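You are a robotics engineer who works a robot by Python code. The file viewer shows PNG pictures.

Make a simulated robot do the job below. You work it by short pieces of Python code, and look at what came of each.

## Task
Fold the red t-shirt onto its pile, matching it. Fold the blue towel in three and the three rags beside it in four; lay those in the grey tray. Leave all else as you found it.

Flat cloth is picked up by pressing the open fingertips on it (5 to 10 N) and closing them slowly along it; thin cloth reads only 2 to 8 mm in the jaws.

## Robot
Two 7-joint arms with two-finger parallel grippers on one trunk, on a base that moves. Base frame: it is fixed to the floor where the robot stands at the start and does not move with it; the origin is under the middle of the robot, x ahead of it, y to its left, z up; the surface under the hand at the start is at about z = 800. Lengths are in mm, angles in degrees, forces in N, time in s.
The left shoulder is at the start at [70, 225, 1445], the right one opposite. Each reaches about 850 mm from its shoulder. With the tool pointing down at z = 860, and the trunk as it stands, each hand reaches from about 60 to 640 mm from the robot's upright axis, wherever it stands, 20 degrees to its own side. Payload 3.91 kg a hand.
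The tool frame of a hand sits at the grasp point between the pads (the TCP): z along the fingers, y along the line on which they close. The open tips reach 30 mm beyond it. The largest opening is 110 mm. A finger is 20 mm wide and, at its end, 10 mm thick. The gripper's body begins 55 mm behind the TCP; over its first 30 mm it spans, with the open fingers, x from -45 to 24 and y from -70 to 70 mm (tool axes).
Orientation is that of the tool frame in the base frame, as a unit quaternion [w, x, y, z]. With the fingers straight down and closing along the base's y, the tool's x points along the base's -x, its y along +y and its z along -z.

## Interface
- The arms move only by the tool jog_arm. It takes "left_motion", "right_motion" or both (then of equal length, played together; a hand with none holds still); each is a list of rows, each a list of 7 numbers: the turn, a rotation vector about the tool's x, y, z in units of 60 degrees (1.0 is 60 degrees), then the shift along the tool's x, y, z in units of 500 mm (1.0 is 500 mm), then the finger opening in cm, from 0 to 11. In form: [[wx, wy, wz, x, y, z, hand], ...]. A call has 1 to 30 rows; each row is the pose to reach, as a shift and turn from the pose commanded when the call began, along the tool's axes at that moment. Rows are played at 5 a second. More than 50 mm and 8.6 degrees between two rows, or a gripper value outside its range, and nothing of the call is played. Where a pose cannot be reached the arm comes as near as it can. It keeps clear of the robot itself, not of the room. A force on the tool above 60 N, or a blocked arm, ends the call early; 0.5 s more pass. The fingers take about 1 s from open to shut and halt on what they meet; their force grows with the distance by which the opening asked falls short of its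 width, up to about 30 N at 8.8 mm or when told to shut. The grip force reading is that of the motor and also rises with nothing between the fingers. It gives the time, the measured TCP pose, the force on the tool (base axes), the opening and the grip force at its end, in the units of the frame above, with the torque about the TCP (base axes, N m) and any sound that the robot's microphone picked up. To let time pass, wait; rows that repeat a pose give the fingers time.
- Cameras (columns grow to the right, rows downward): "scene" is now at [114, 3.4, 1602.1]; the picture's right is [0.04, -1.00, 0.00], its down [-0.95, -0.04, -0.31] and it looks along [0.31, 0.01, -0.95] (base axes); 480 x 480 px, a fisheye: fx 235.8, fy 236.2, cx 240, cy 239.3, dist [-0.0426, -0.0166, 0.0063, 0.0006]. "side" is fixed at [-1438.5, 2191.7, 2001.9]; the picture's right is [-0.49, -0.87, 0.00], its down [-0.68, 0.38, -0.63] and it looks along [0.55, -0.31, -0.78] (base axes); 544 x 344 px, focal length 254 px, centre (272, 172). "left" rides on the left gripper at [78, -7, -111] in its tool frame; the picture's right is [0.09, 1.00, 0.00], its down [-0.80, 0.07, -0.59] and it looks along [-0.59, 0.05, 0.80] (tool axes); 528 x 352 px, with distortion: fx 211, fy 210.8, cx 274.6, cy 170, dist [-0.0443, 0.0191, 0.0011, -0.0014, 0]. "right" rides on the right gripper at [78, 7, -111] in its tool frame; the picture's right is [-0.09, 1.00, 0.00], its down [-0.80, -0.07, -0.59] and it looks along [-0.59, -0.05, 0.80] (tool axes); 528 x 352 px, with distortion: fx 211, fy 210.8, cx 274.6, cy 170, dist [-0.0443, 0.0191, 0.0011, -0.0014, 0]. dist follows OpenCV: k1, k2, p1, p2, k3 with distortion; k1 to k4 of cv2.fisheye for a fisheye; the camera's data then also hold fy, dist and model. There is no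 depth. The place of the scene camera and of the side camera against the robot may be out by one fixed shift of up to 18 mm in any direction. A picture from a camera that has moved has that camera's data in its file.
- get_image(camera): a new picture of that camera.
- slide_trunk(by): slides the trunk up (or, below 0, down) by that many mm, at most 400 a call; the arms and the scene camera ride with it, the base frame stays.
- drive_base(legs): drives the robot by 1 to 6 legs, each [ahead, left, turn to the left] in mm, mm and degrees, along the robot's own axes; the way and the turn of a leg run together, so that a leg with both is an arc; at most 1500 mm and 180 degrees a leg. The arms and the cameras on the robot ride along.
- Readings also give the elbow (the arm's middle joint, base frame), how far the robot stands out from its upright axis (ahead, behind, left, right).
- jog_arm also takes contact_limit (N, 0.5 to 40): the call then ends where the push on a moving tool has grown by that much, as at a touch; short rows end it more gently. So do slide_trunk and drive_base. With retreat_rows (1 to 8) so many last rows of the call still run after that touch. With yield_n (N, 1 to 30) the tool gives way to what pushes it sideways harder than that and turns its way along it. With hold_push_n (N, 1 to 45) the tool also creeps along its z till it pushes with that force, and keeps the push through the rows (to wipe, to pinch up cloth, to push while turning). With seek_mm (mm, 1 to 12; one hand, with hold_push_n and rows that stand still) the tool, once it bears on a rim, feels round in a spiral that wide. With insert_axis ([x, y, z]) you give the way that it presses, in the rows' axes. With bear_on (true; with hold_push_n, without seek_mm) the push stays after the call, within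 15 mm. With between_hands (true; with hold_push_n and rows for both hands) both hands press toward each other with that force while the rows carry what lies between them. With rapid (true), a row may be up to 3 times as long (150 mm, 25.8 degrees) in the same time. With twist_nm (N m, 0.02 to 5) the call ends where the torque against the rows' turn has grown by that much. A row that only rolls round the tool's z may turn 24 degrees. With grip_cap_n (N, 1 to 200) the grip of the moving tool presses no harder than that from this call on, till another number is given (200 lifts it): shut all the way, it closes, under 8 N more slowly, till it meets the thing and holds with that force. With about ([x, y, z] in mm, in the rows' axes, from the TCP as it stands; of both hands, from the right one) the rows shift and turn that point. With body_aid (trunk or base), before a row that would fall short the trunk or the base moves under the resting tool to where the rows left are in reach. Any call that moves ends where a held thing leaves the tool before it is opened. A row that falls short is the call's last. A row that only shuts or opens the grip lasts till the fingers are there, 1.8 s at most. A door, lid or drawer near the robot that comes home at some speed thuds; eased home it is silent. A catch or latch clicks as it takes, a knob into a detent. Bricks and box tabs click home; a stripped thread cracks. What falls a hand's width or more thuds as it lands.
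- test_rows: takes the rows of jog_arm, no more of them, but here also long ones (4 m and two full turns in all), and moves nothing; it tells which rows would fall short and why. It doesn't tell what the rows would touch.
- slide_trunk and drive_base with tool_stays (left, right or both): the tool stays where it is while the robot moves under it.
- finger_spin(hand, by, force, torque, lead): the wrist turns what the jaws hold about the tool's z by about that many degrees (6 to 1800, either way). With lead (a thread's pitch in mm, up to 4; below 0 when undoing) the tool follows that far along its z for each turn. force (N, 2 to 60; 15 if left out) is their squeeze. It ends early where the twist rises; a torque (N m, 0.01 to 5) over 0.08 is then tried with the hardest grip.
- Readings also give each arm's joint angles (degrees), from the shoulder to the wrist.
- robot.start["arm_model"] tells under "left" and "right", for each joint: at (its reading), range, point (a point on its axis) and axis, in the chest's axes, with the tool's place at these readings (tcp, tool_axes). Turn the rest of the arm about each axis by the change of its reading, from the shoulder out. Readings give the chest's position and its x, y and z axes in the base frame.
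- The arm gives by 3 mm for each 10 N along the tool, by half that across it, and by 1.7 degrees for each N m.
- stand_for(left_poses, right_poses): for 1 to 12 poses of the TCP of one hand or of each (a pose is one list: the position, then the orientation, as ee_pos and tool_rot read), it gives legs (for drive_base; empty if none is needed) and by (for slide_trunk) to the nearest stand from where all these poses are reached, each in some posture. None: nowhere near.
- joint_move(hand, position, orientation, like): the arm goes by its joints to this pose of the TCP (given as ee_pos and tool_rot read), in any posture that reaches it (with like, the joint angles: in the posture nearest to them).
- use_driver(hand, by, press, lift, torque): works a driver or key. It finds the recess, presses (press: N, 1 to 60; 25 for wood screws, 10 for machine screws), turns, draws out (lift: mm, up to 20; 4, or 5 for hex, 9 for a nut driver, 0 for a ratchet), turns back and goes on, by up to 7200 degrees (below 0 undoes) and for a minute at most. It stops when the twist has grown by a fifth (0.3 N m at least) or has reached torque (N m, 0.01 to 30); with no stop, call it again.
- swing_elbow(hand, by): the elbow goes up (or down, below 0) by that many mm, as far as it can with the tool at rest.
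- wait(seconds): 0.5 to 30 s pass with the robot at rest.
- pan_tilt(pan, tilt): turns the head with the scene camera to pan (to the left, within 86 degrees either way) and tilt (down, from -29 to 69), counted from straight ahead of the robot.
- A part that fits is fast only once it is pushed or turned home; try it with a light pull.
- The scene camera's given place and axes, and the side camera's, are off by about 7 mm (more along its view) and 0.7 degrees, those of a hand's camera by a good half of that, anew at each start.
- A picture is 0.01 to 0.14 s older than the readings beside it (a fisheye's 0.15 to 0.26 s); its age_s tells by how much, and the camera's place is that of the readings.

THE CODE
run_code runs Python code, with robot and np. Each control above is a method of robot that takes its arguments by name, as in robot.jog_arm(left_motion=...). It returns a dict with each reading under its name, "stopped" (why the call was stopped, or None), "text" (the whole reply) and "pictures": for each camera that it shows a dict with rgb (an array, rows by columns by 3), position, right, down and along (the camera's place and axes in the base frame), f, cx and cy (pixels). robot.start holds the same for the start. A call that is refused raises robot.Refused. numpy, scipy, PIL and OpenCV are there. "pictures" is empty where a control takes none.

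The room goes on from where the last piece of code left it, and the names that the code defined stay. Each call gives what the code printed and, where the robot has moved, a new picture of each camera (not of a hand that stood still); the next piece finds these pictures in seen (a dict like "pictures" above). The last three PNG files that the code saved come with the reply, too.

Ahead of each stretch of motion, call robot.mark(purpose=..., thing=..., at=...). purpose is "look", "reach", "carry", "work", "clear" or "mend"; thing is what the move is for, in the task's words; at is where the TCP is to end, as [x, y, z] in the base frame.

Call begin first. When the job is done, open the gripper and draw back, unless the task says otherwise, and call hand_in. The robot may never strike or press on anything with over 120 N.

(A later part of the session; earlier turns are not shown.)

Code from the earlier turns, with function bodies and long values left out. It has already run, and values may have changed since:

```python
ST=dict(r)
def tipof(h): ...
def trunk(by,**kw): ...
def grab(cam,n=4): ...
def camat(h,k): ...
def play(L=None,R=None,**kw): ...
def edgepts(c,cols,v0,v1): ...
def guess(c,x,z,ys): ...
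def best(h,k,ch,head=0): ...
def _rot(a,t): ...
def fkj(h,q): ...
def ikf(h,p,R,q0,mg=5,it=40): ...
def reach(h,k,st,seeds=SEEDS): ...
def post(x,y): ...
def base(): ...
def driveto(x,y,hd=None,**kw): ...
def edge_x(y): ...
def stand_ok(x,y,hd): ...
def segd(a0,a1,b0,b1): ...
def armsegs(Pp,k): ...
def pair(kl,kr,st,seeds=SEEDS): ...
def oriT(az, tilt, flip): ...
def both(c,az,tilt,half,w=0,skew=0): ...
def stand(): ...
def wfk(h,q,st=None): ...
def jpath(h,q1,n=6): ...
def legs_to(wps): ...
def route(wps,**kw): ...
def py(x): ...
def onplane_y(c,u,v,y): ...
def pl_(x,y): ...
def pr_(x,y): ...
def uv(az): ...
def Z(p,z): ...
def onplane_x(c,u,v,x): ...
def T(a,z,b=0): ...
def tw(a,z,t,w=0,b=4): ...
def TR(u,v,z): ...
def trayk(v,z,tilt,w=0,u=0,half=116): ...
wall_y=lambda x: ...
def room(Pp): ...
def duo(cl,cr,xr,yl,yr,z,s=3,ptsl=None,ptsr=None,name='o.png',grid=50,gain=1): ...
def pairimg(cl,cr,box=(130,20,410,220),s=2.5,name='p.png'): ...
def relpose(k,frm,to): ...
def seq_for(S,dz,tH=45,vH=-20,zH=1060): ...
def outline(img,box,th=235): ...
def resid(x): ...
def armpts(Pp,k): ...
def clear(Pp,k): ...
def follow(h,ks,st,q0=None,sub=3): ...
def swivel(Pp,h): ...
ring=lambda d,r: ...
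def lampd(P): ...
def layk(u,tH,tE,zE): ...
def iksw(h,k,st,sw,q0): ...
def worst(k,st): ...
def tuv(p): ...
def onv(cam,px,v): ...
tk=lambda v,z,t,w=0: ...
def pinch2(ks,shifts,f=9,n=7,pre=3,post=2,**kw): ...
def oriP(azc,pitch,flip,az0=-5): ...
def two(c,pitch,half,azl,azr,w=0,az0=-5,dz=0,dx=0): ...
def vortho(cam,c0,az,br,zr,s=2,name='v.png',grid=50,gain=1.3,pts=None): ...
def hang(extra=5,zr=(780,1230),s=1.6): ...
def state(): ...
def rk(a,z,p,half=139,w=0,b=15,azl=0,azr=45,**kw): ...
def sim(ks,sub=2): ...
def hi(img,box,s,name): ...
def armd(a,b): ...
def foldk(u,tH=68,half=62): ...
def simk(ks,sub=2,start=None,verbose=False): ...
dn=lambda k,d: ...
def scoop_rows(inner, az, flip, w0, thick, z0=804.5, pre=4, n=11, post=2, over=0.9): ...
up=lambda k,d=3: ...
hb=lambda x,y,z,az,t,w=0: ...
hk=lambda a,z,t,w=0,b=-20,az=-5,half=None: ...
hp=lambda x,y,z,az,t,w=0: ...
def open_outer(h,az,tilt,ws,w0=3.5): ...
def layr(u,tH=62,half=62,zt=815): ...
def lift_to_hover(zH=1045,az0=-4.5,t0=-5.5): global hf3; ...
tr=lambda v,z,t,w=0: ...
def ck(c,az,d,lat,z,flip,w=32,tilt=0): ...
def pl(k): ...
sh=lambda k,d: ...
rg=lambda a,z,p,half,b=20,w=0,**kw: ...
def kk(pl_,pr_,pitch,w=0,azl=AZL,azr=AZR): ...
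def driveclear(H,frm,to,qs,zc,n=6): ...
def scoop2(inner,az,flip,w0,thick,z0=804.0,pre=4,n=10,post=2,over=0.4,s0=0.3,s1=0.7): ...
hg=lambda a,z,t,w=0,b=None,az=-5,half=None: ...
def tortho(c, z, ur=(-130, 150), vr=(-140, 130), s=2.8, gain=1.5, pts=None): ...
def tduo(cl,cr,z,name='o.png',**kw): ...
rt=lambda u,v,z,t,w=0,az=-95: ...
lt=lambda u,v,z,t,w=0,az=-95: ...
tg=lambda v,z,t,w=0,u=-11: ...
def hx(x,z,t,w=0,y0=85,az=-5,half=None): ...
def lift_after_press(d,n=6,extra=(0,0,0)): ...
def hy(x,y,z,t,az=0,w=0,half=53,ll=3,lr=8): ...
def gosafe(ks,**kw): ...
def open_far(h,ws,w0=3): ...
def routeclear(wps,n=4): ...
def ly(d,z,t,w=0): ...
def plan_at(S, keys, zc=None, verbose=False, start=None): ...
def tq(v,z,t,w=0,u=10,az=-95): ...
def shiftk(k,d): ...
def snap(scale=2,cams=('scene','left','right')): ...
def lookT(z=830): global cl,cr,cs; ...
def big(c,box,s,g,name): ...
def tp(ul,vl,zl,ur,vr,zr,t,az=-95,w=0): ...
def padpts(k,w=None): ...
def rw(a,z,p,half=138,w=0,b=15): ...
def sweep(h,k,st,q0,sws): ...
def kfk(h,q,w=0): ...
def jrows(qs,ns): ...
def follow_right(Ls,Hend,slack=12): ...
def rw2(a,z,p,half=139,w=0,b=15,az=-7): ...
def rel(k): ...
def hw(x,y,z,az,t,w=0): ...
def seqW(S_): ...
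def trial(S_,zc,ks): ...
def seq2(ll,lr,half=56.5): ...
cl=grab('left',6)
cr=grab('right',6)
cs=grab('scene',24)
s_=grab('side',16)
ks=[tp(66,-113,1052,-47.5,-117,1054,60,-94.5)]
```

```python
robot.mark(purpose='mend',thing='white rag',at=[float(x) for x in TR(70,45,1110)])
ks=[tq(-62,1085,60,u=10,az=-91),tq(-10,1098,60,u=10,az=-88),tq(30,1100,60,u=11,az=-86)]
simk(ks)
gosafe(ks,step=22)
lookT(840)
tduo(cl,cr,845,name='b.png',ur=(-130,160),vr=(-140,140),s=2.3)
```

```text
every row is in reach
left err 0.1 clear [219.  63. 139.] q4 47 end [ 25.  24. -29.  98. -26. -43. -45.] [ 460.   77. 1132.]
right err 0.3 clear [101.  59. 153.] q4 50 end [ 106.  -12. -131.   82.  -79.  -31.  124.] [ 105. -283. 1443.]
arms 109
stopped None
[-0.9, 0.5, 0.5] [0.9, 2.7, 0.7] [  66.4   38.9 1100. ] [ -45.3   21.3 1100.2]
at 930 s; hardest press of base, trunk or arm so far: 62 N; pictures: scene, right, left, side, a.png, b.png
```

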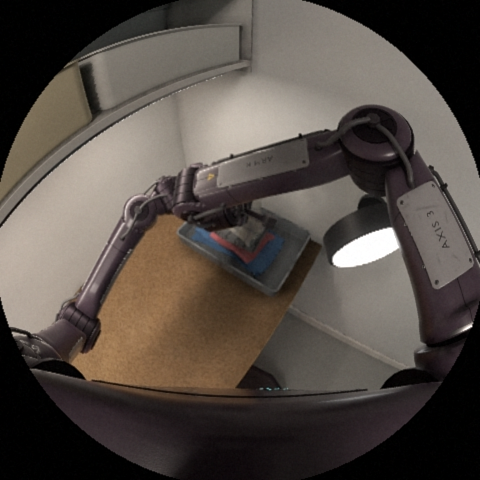

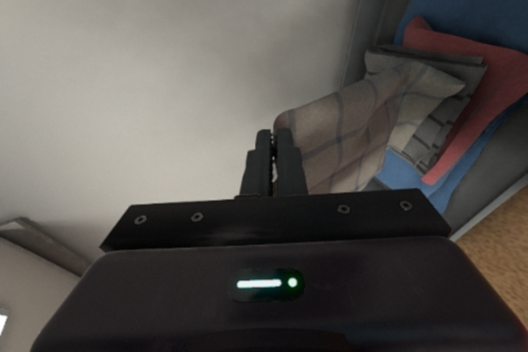

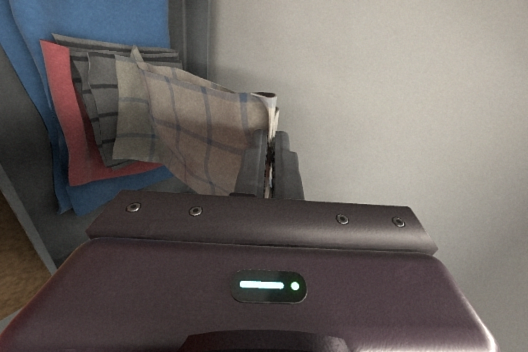

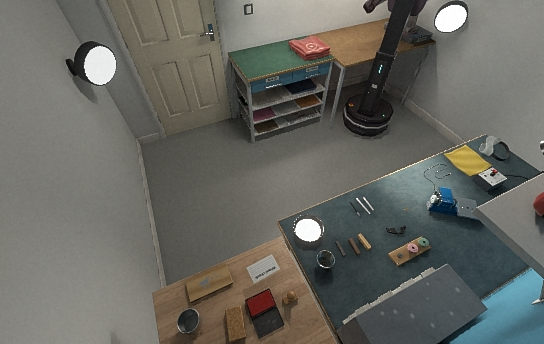

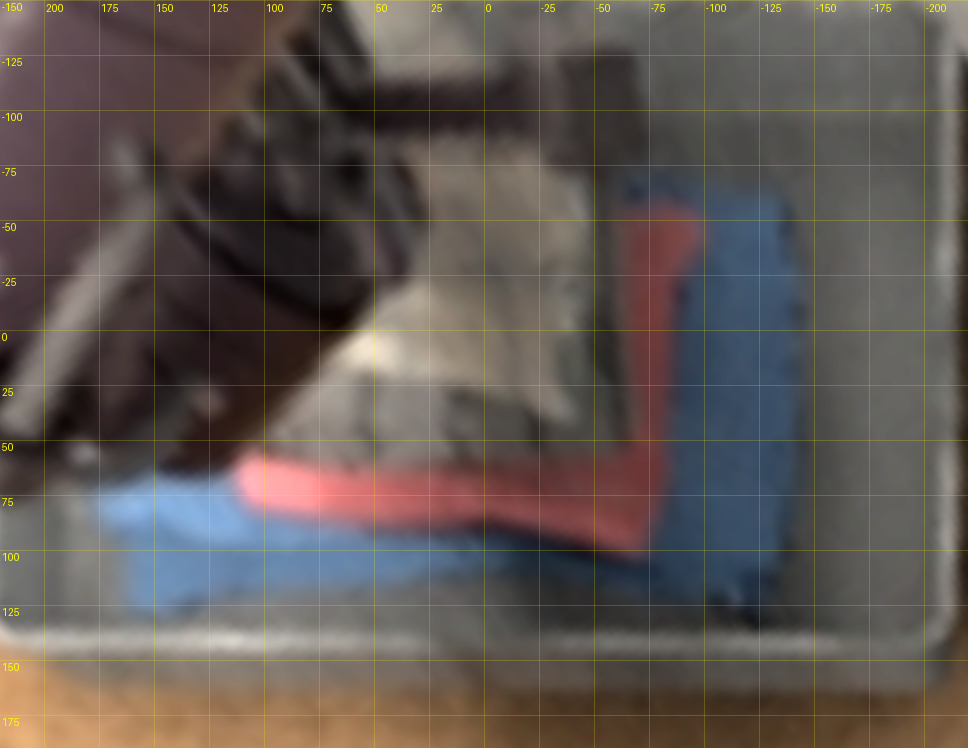

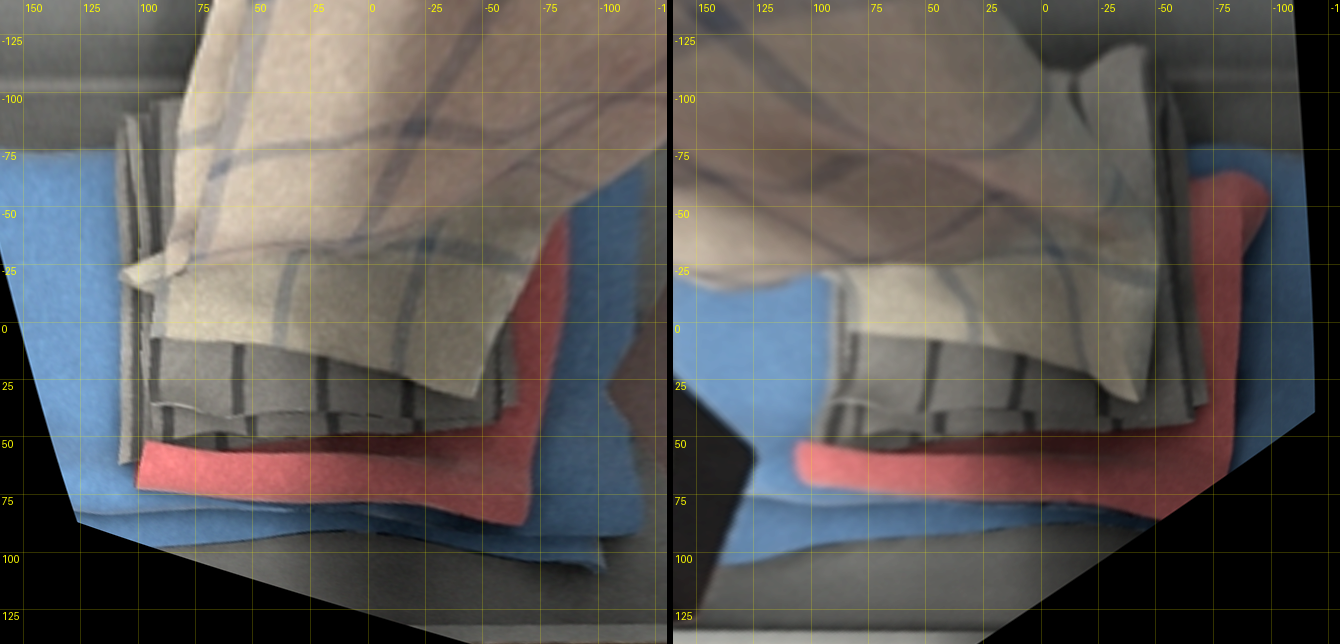

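```python
ks=[tq(35,1150,60,u=11,az=-85),tq(70,1176,62,u=11,az=-82),tq(180,1176,62,u=11,az=-78),tq(176,1125,60,u=11,az=-80),tq(120,1100,60,u=11,az=-84),tq(60,1082,60,u=11,az=-89)]
simk(ks,verbose=True)
```

```text
right hand would fall short: row 3, 4, 5, 6 (row 3: the arm would meet the robot's body; short by 68.0 mm and 2.0 degrees; another posture of the arm reaches the last pose; with body_aid the robot looks for a place from which the rows are in reach)
left err 0.1 clear [251. 214.  95.] q4 97 end [ 19.  25. -25. 101. -29. -39. -48.] [ 453.  106. 1122.]
     [ 25.  23. -29.  98. -26. -43. -46.] [ 457.   77. 1131.] [251. 214. 145.]
     [ 28.  21. -24. 102. -35. -50. -40.] [ 457.   63. 1135.] [261. 220. 108.]
     [ 23.  24. -21. 113. -36. -54. -36.] [ 460.   90. 1129.] [275. 259.  95.]
     [  3.  34.  -7. 134. -42. -54. -26.] [ 459.  195. 1127.] [326. 371.  96.]
     [ -2.  36. -12. 129. -30. -49. -37.] [ 456.  216. 1131.] [315. 364. 137.]
     [  8.  31. -20. 116. -27. -45. -43.] [ 456.  165. 1121.] [284. 306. 148.]
     [ 19.  25. -25. 101. -29. -39. -48.] [ 453.  106. 1122.] [263. 242. 148.]
right err 31.9 clear [124. 196. 139.] q4 81 end [ 106.  -19. -135.   82.  -79.  -25.  132.] [ 129. -256. 1442.]
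     [ 106.  -12. -131.   82.  -79.  -31.  124.] [ 105. -282. 1443.] [124. 196. 161.]
     [ 114.  -11. -129.   88.  -79.  -26.  124.] [  94. -275. 1485.] [143. 200. 139.]
     [ 122.  -15. -129.   95.  -79.  -22.  129.] [ 101. -246. 1517.] [166. 233. 145.]
     [ 130.  -19. -121.  107.  -79.  -17.  138.] [ 107. -209. 1546.] [223. 338. 172.]
     [ 120.  -19. -124.  103.  -79.  -21.  138.] [ 119. -232. 1506.] [208. 327. 176.]
     [ 113.  -19. -130.   94.  -79.  -24.  136.] [ 126. -246. 1473.] [176. 284. 174.]
     [ 106.  -19. -135.   82.  -79.  -25.  132.] [ 129. -256. 1442.] [148. 230. 172.]
arms 109
at 930 s; hardest press of base, trunk or arm so far: 62 N; pictures: scene, side
```

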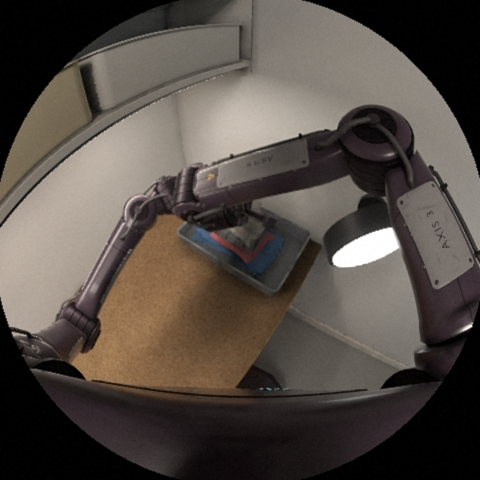

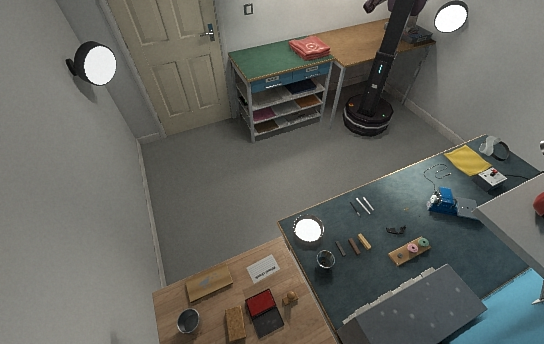

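```python
trunk(68);state();print(ST['chest position'],tuv(tipof('left')),tuv(tipof('right')),ST['left_width'],ST['right_width'])
cs=grab('scene',8);cl=grab('left',8);cr=grab('right',8)
tduo(cl,cr,868,name='b.png',ur=(-130,160),vr=(-140,140),s=2.3)
big(cl,(20,10,300,220),3.8,1.6,'a.png');big(cr,(250,10,528,220),3.8,1.9,'c.png')
```

```text
left clear [266. 215.  87.]
right clear [153. 198. 116.]
[69.1, 96.1, 1443.3] [  67.    38.8 1167.5] [ -44.7   21.6 1167.7] 4.1 3.2
at 934 s; hardest press of base, trunk or arm so far: 62 N; pictures: scene, right, left, side, b.png, a.png, c.png
```

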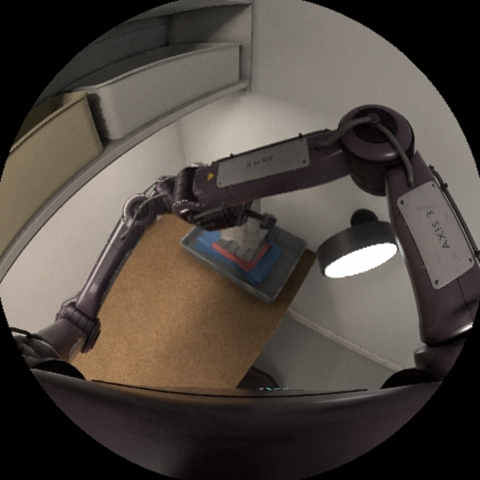

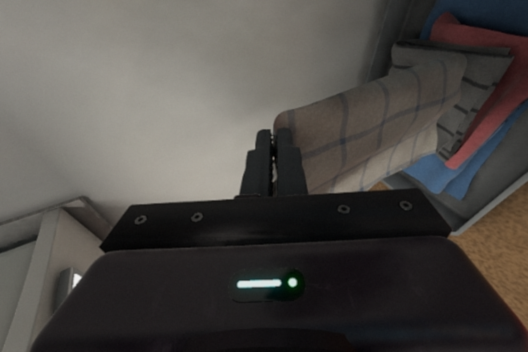

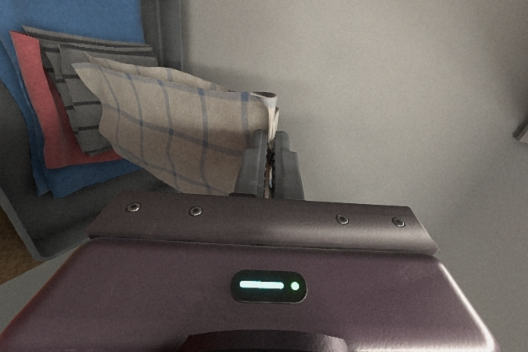

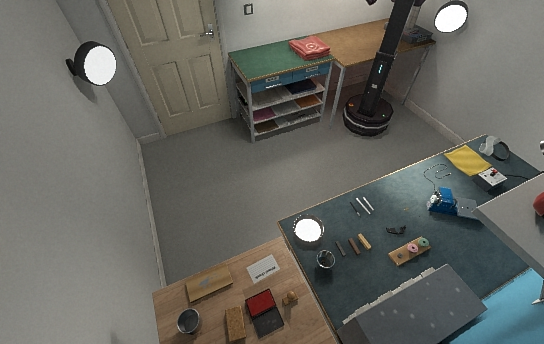

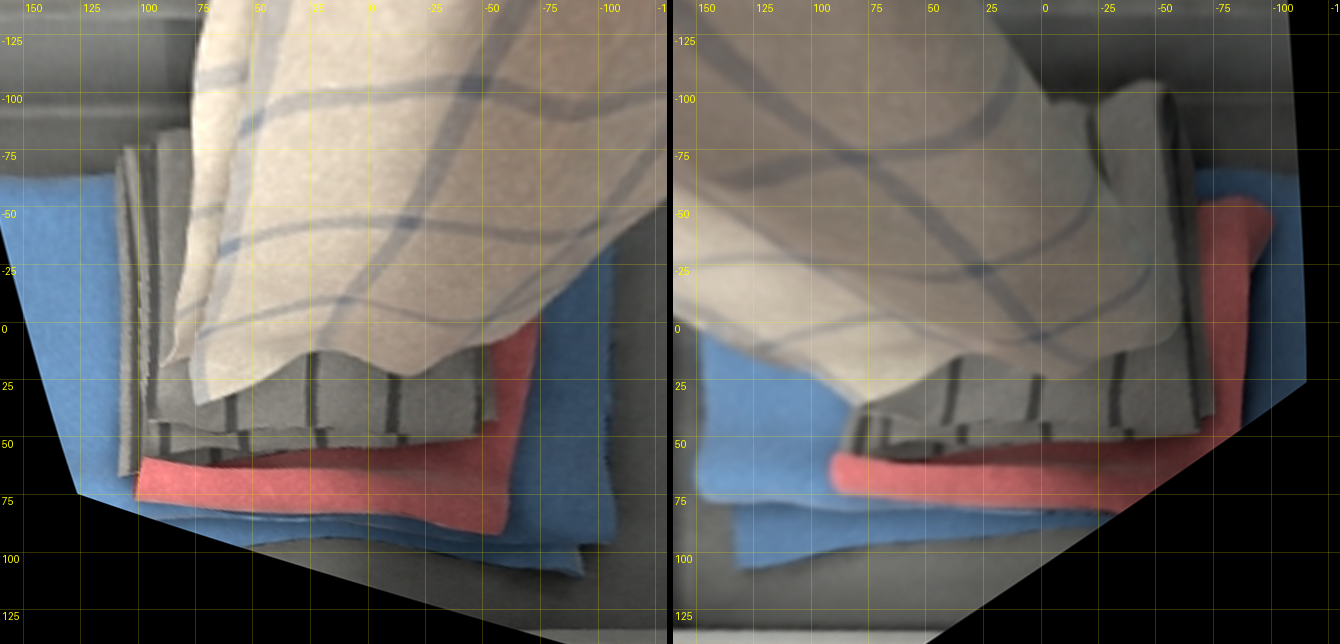

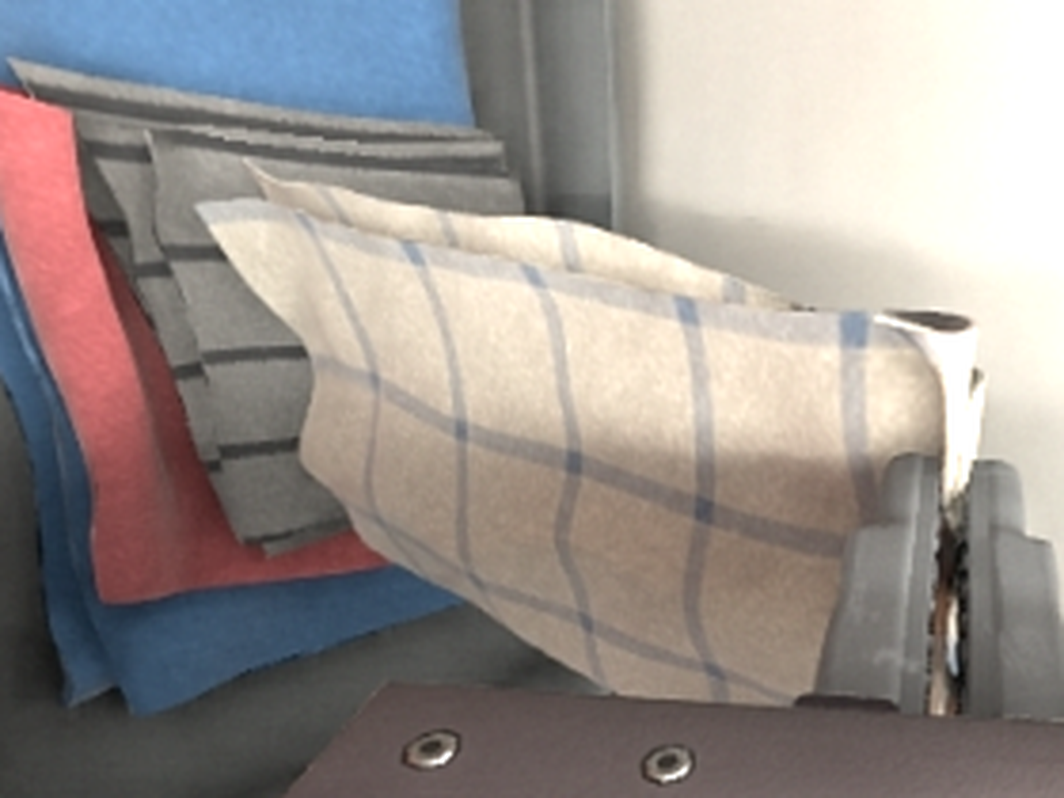

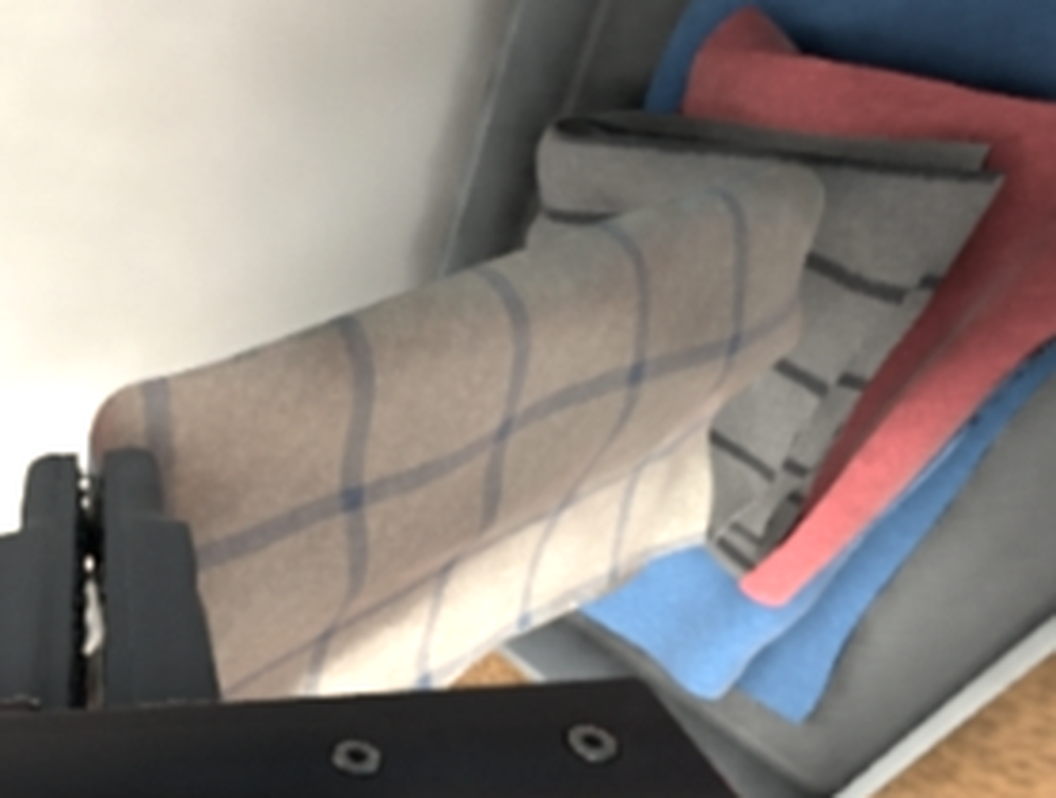

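```python
ks=[tq(62,1180,60,u=14,az=-82)]
simk(ks)
routeclear([(50,240,-60)])
gosafe(ks)
driveto(50,240,-60);print(base(),tuv(tipof('left')),tuv(tipof('right')));state()
cl=grab('left',8);cr=grab('right',8)
tduo(cl,cr,868,name='b.png',ur=(-130,160),vr=(20,300),s=2.3)
```

```text
every row is in reach
left err 0.0 clear [266. 214.  83.] q4 97 end [ 20.  26. -27. 107. -24. -48. -43.] [ 461.  106. 1194.]
right err 0.1 clear [151. 197. 122.] q4 82 end [ 110.  -13. -130.   88.  -79.  -30.  127.] [ 107. -273. 1529.]
arms 108
route clear (lamp,wall,shelf) left [273. 252.  92.] right [169. 234. 127.]
stopped None
(51.0, 242.3, np.float64(-60.07390474883871)) [  50.7  228.2 1181.5] [ -59.9  199.9 1181.1]
left clear [342. 404.  94.]
right clear [246. 376. 147.]
at 942 s; hardest press of base, trunk or arm so far: 62 N; pictures: scene, right, left, side, b.png
```

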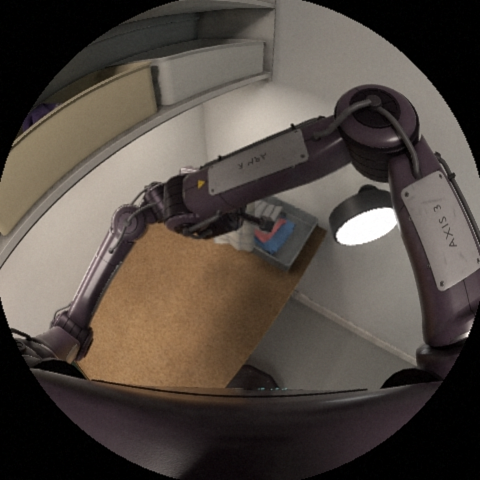

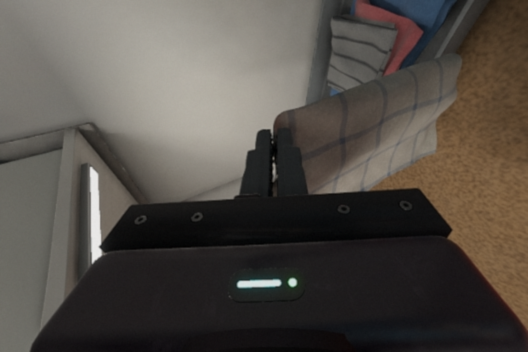

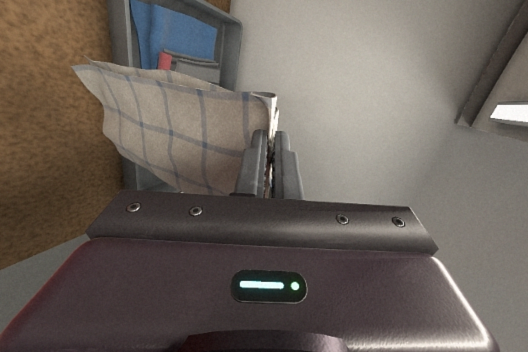

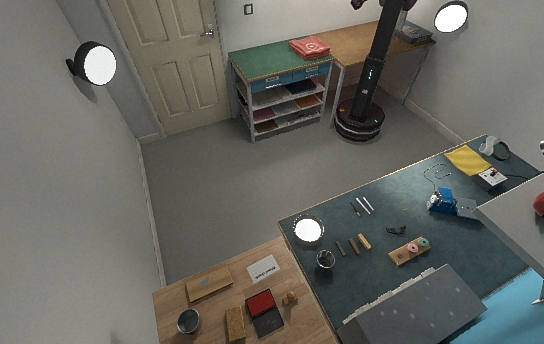

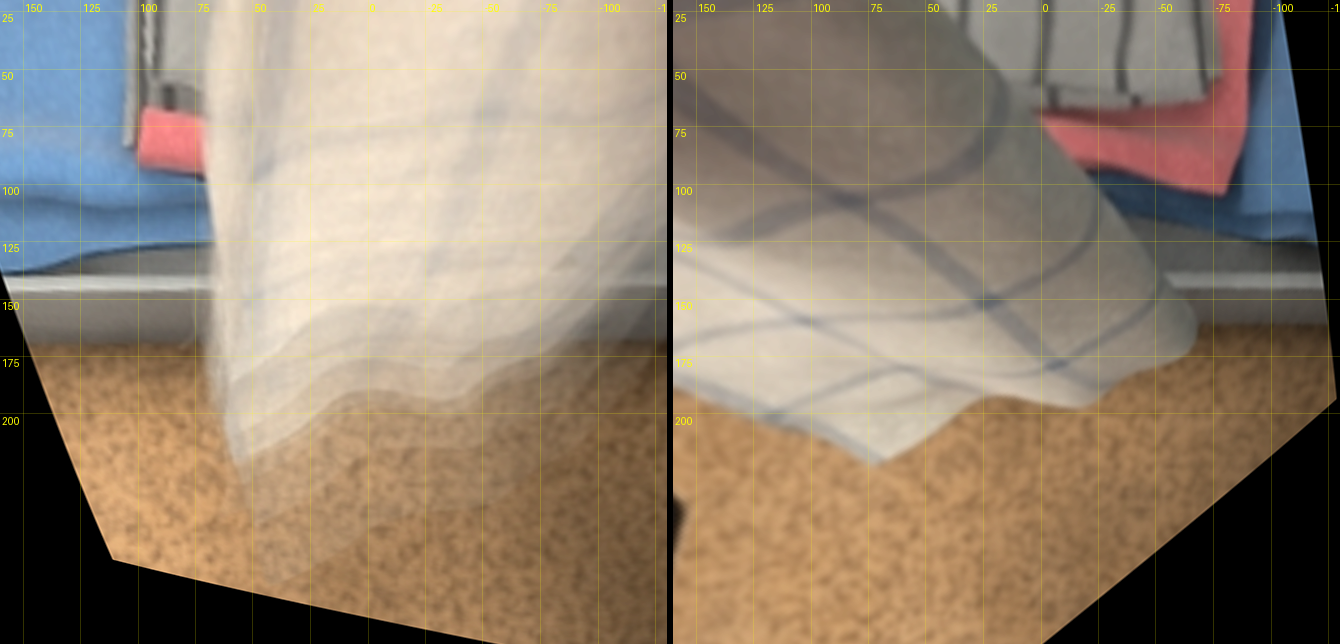

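```python
robot.mark(purpose='work',thing='white rag',at=[float(x) for x in TR(70,-10,1067)])
trunk(-69)
ks=[tq(180,1082,60,u=0,az=-84),tq(135,1052,60,u=2,az=-90)]
simk(ks)
gosafe(ks,step=24)
routeclear([(68,92,-61.5)])
driveto(68,92,-61.5);print(base());state()
lookT(845)
tduo(cl,cr,850,name='b.png',ur=(-130,160),vr=(-100,180),s=2.3)
```

```text
every row is in reach
left err 0.0 clear [287. 316. 155.] q4 79 end [ 32.  18. -33.  79. -25. -31. -52.] [ 435.  189. 1140.]
right err 0.0 clear [188. 306. 181.] q4 65 end [  97.  -16. -139.   66.  -73.  -28.  120.] [ 114. -128. 1397.]
arms 107
stopped None
route clear (lamp,wall,shelf) left [252. 161. 147.] right [113. 154. 178.]
(67.8, 92.4, np.float64(-61.49745564110268))
left clear [251. 162. 147.]
right clear [112. 156. 175.]
[-0.9, -0.3, -0.8] [2.4, 2.4, 2.2] [  74.4  -14.7 1050.6] [ -39.3  -21.2 1050.6]
at 948 s; hardest press of base, trunk or arm so far: 62 N; pictures: scene, right, left, side, a.png, b.png
```

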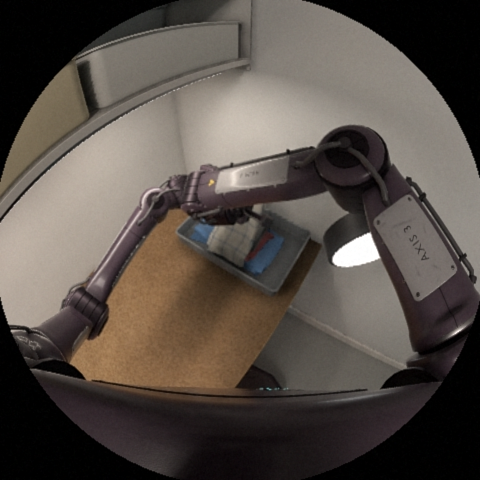

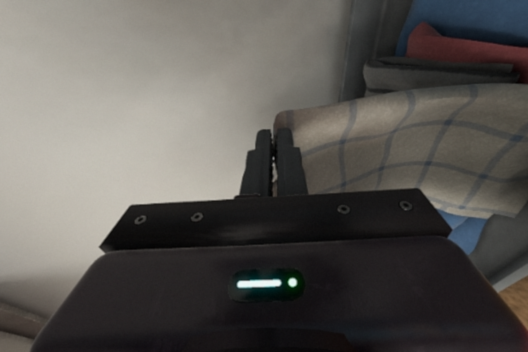

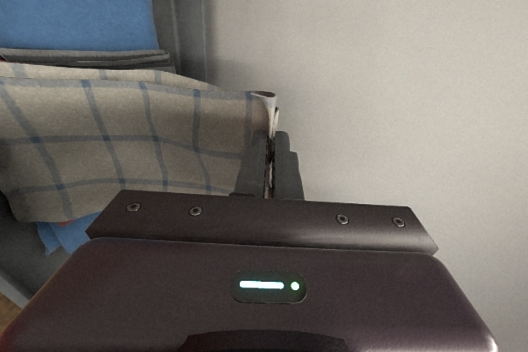

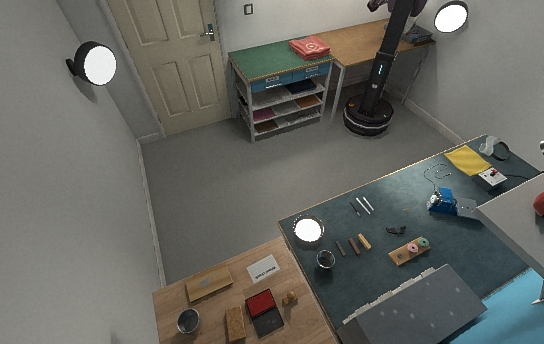

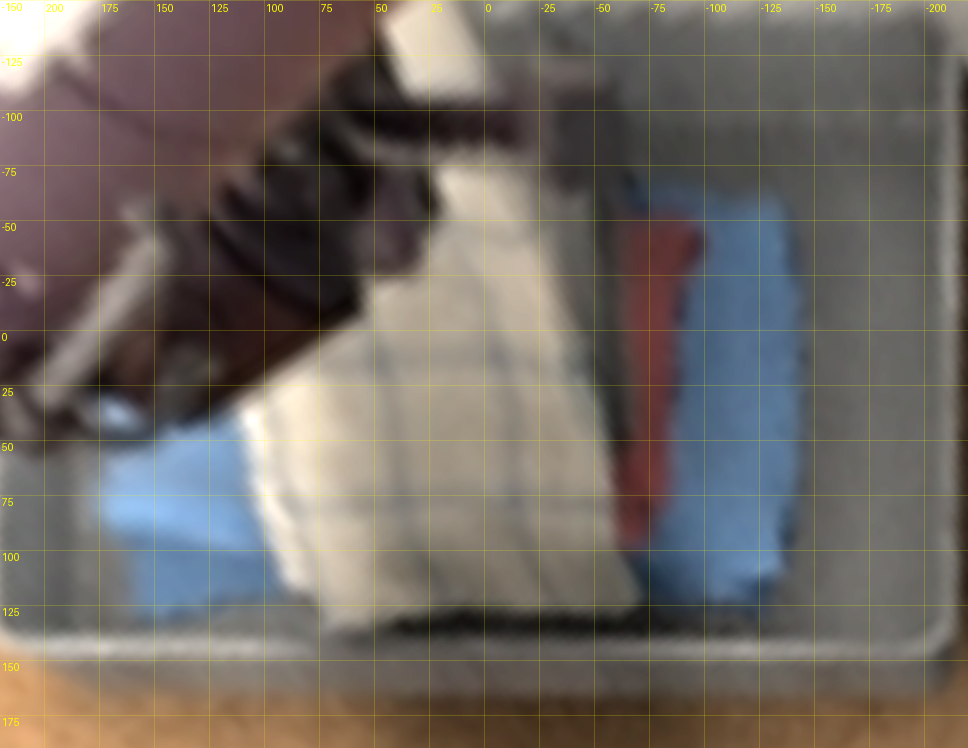

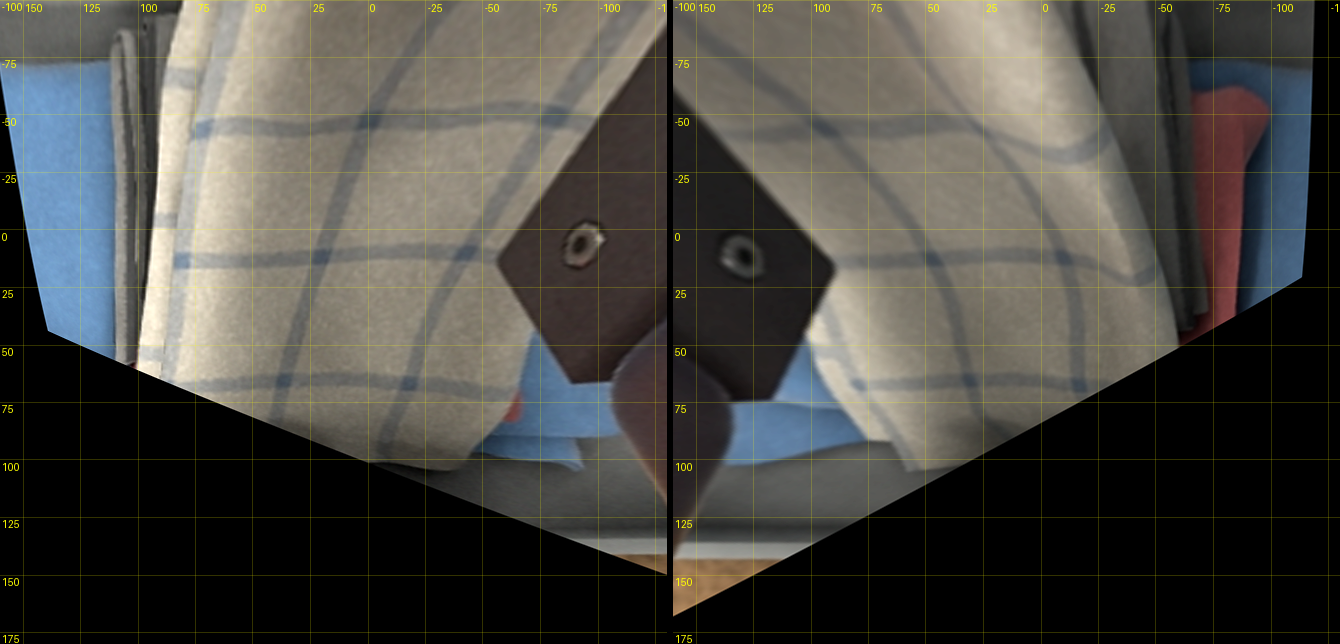

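```python
ks=[tq(-62,1050,60,u=19,az=-93)]
simk(ks)
gosafe(ks,step=14)
lookT(840)
tduo(cl,cr,840,name='b.png',ur=(-130,160),vr=(-100,180),s=2.3)
```

```text
every row is in reach
left err 0.1 clear [247. 116. 146.] q4 66 end [ 40.  13. -34.  67. -26. -27. -55.] [ 442.  -11. 1155.]
right err 0.1 clear [107. 112. 177.] q4 57 end [  93.  -11. -132.   58.  -71.  -34.  108.] [ 103. -297. 1372.]
arms 109
stopped None
[-1.4, 0.1, -0.3] [2.2, 3.0, 1.2] [  75.6  -59.5 1049.9] [ -37.7  -63.6 1050.4]
at 950 s; hardest press of base, trunk or arm so far: 62 N; pictures: scene, right, left, side, a.png, b.png
```

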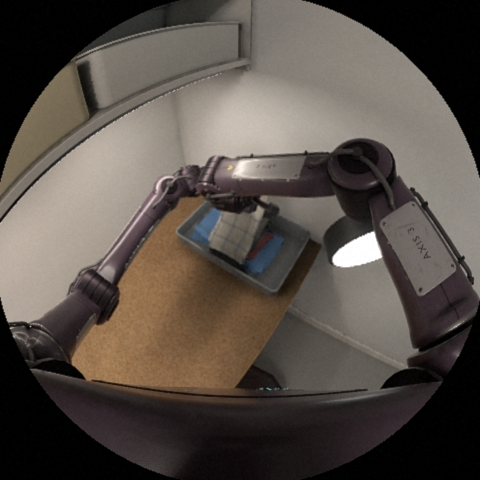

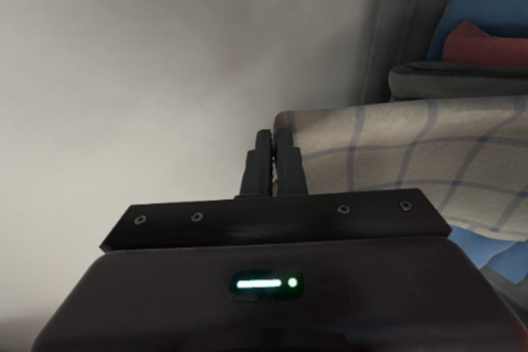

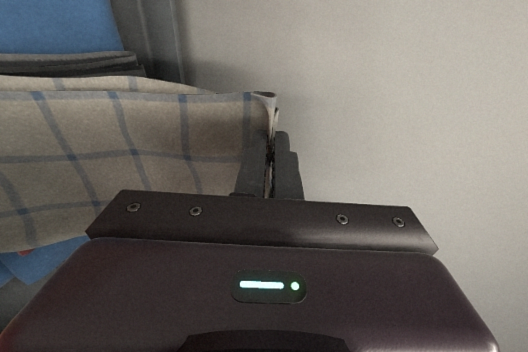

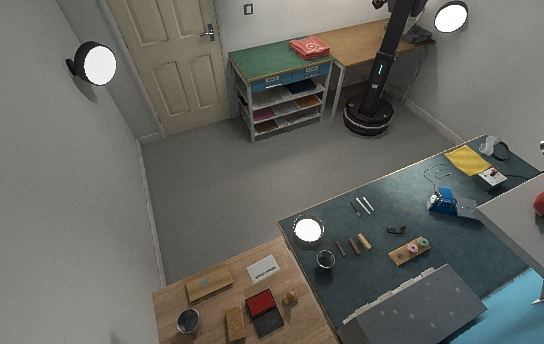

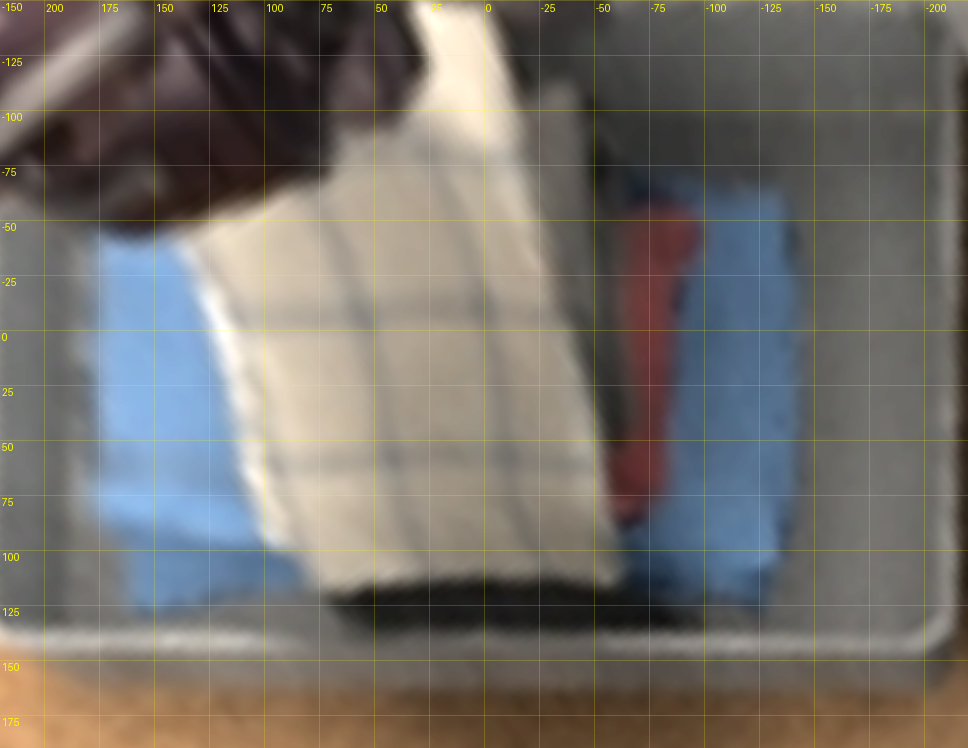

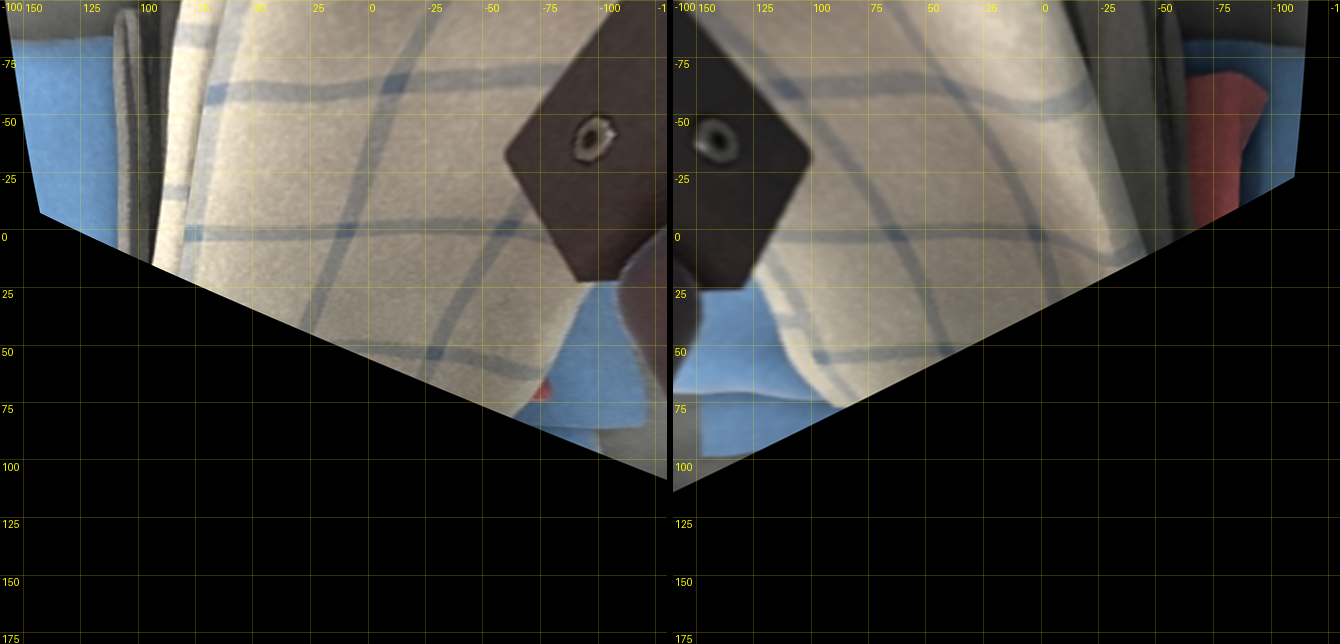

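```python
ks=[tq(-76,1012,60,u=17,az=-94),tq(-76,975,60,u=15,az=-95)]
simk(ks)
gosafe(ks,step=20)
lookT(845)
big(cl,(0,0,330,352),2.6,1.6,'b.png');big(cr,(200,0,528,352),2.6,1.8,'c.png')
```

```text
every row is in reach
left err 0.1 clear [242. 100. 145.] q4 48 end [ 43.   7. -38.  48. -20. -14. -61.] [ 421.  -35. 1162.]
right err 0.1 clear [104.  99. 175.] q4 40 end [  79.  -12. -130.   41.  -63.  -40.   98.] [ 105. -283. 1301.]
arms 112
stopped None
[-1.0, 2.4, 1.0] [1.2, 3.8, 1.6] [ 72.1 -75.7 974.9] [-41.3 -76.  975.5]
at 952 s; hardest press of base, trunk or arm so far: 62 N; pictures: scene, right, left, side, a.png, b.png, c.png
```

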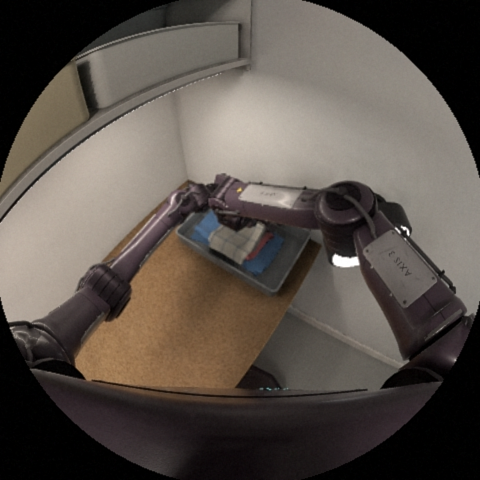

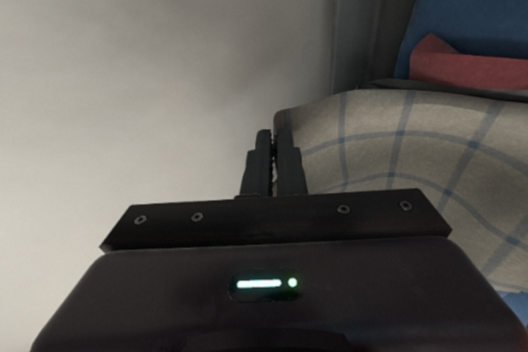

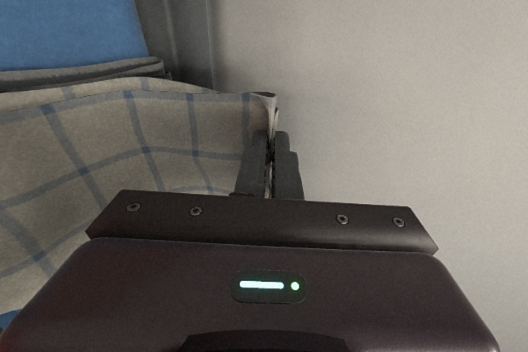

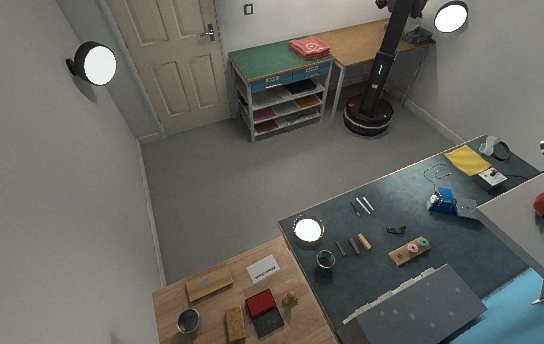

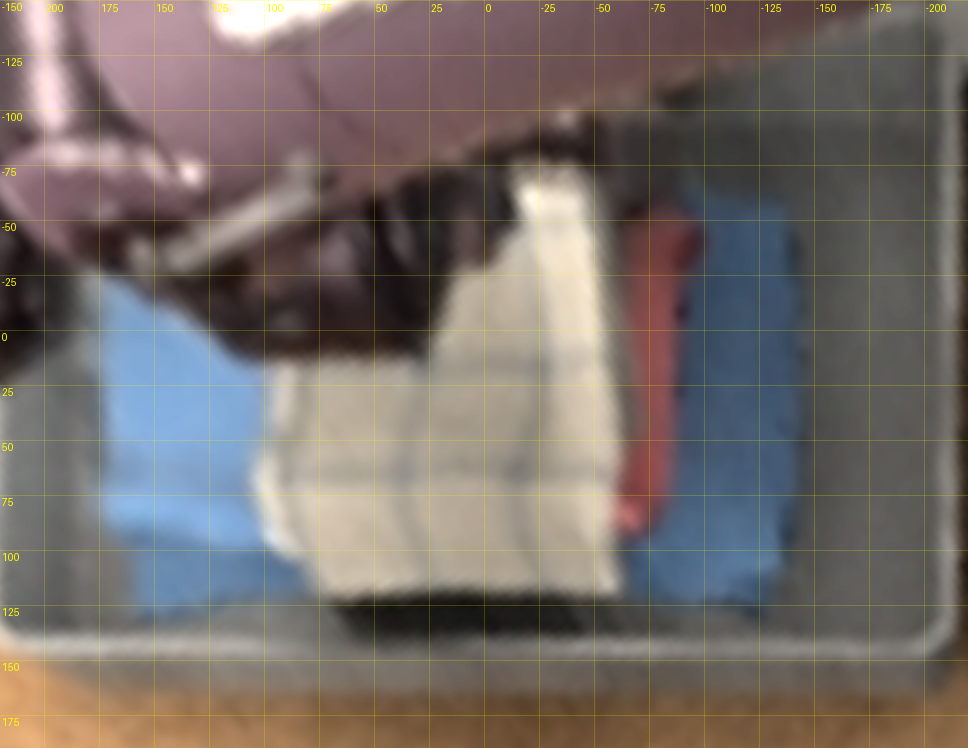

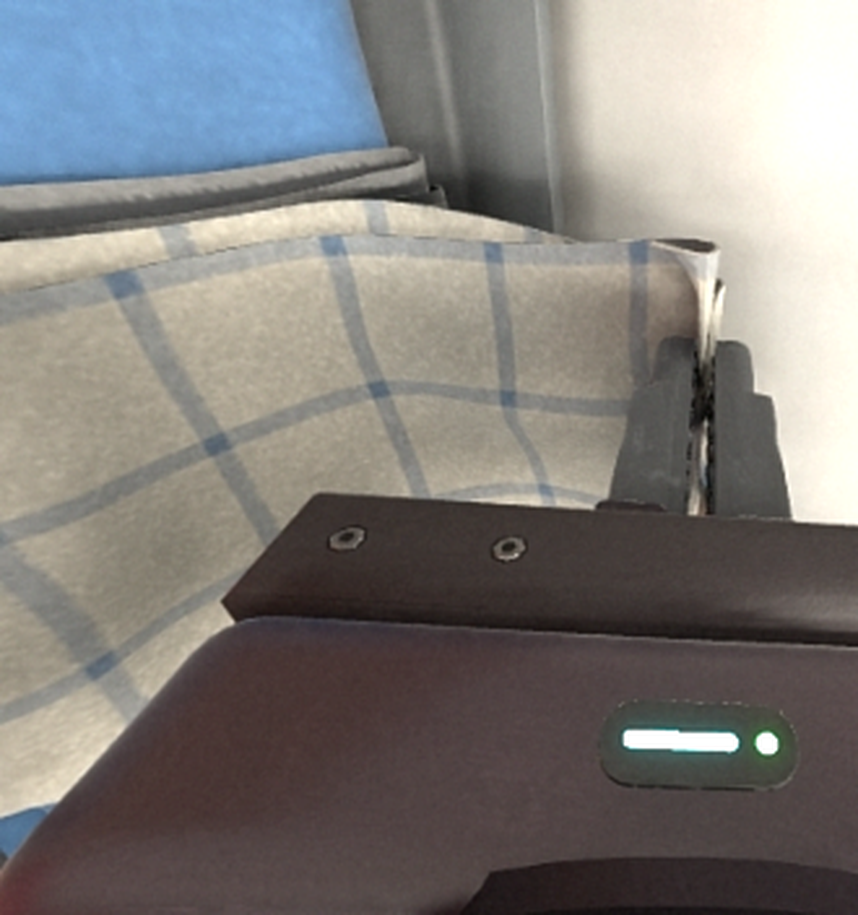

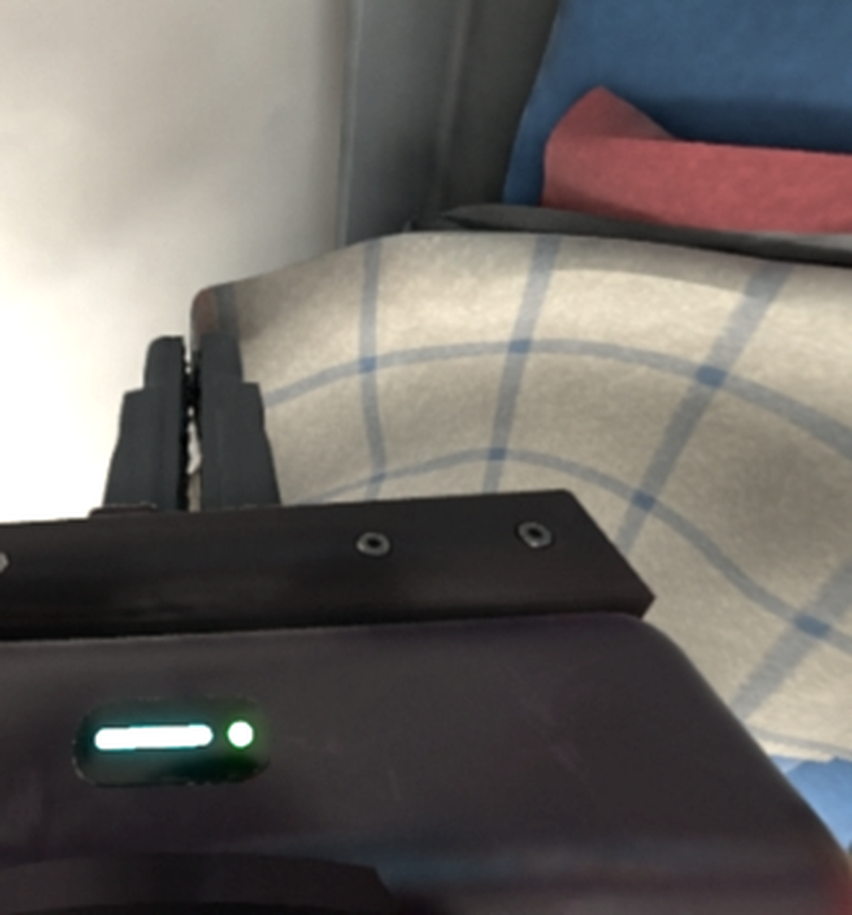

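```python
print(tuv(tipof('left')),tuv(tipof('right')),ST['left_width'],ST['right_width'])
ks=[tq(-58,962,56,u=13,az=-95),tq(-25,952,50,u=11,az=-95),tq(8,932,43,u=9,az=-95),tq(36,903,35,u=7,az=-95)]
simk(ks)
robot.mark(purpose='work',thing='white rag',at=[float(x) for x in TR(62,75,892)])
gosafe(ks,step=22)
lookT(850)
tduo(cl,cr,850,name='b.png',ur=(-130,150),vr=(-130,150),s=2.4)
pairimg(cl,cr,box=(120,10,420,215),s=2.4,name='c.png')
```

```text
[ 72.1 -75.7 974.9] [-41.3 -76.  975.5] 4.1 3.2
every row is in reach
left err 0.2 clear [248. 100. 148.] q4 48 end [ 36.  15. -37.  62. -39. -38. -50.] [ 442.    8. 1144.]
right err 0.2 clear [ 72. 100. 231.] q4 41 end [  73.   -4. -110.   52.  -67.  -38.   93.] [  73. -301. 1277.]
arms 113
stopped None
[-1.6, -0.5, -0.8] [1.7, 1.3, 0.6] [ 63.9  36.4 902.9] [-49.7  35.6 903.2]
at 955 s; hardest press of base, trunk or arm so far: 62 N; pictures: scene, right, left, side, a.png, b.png, c.png
```

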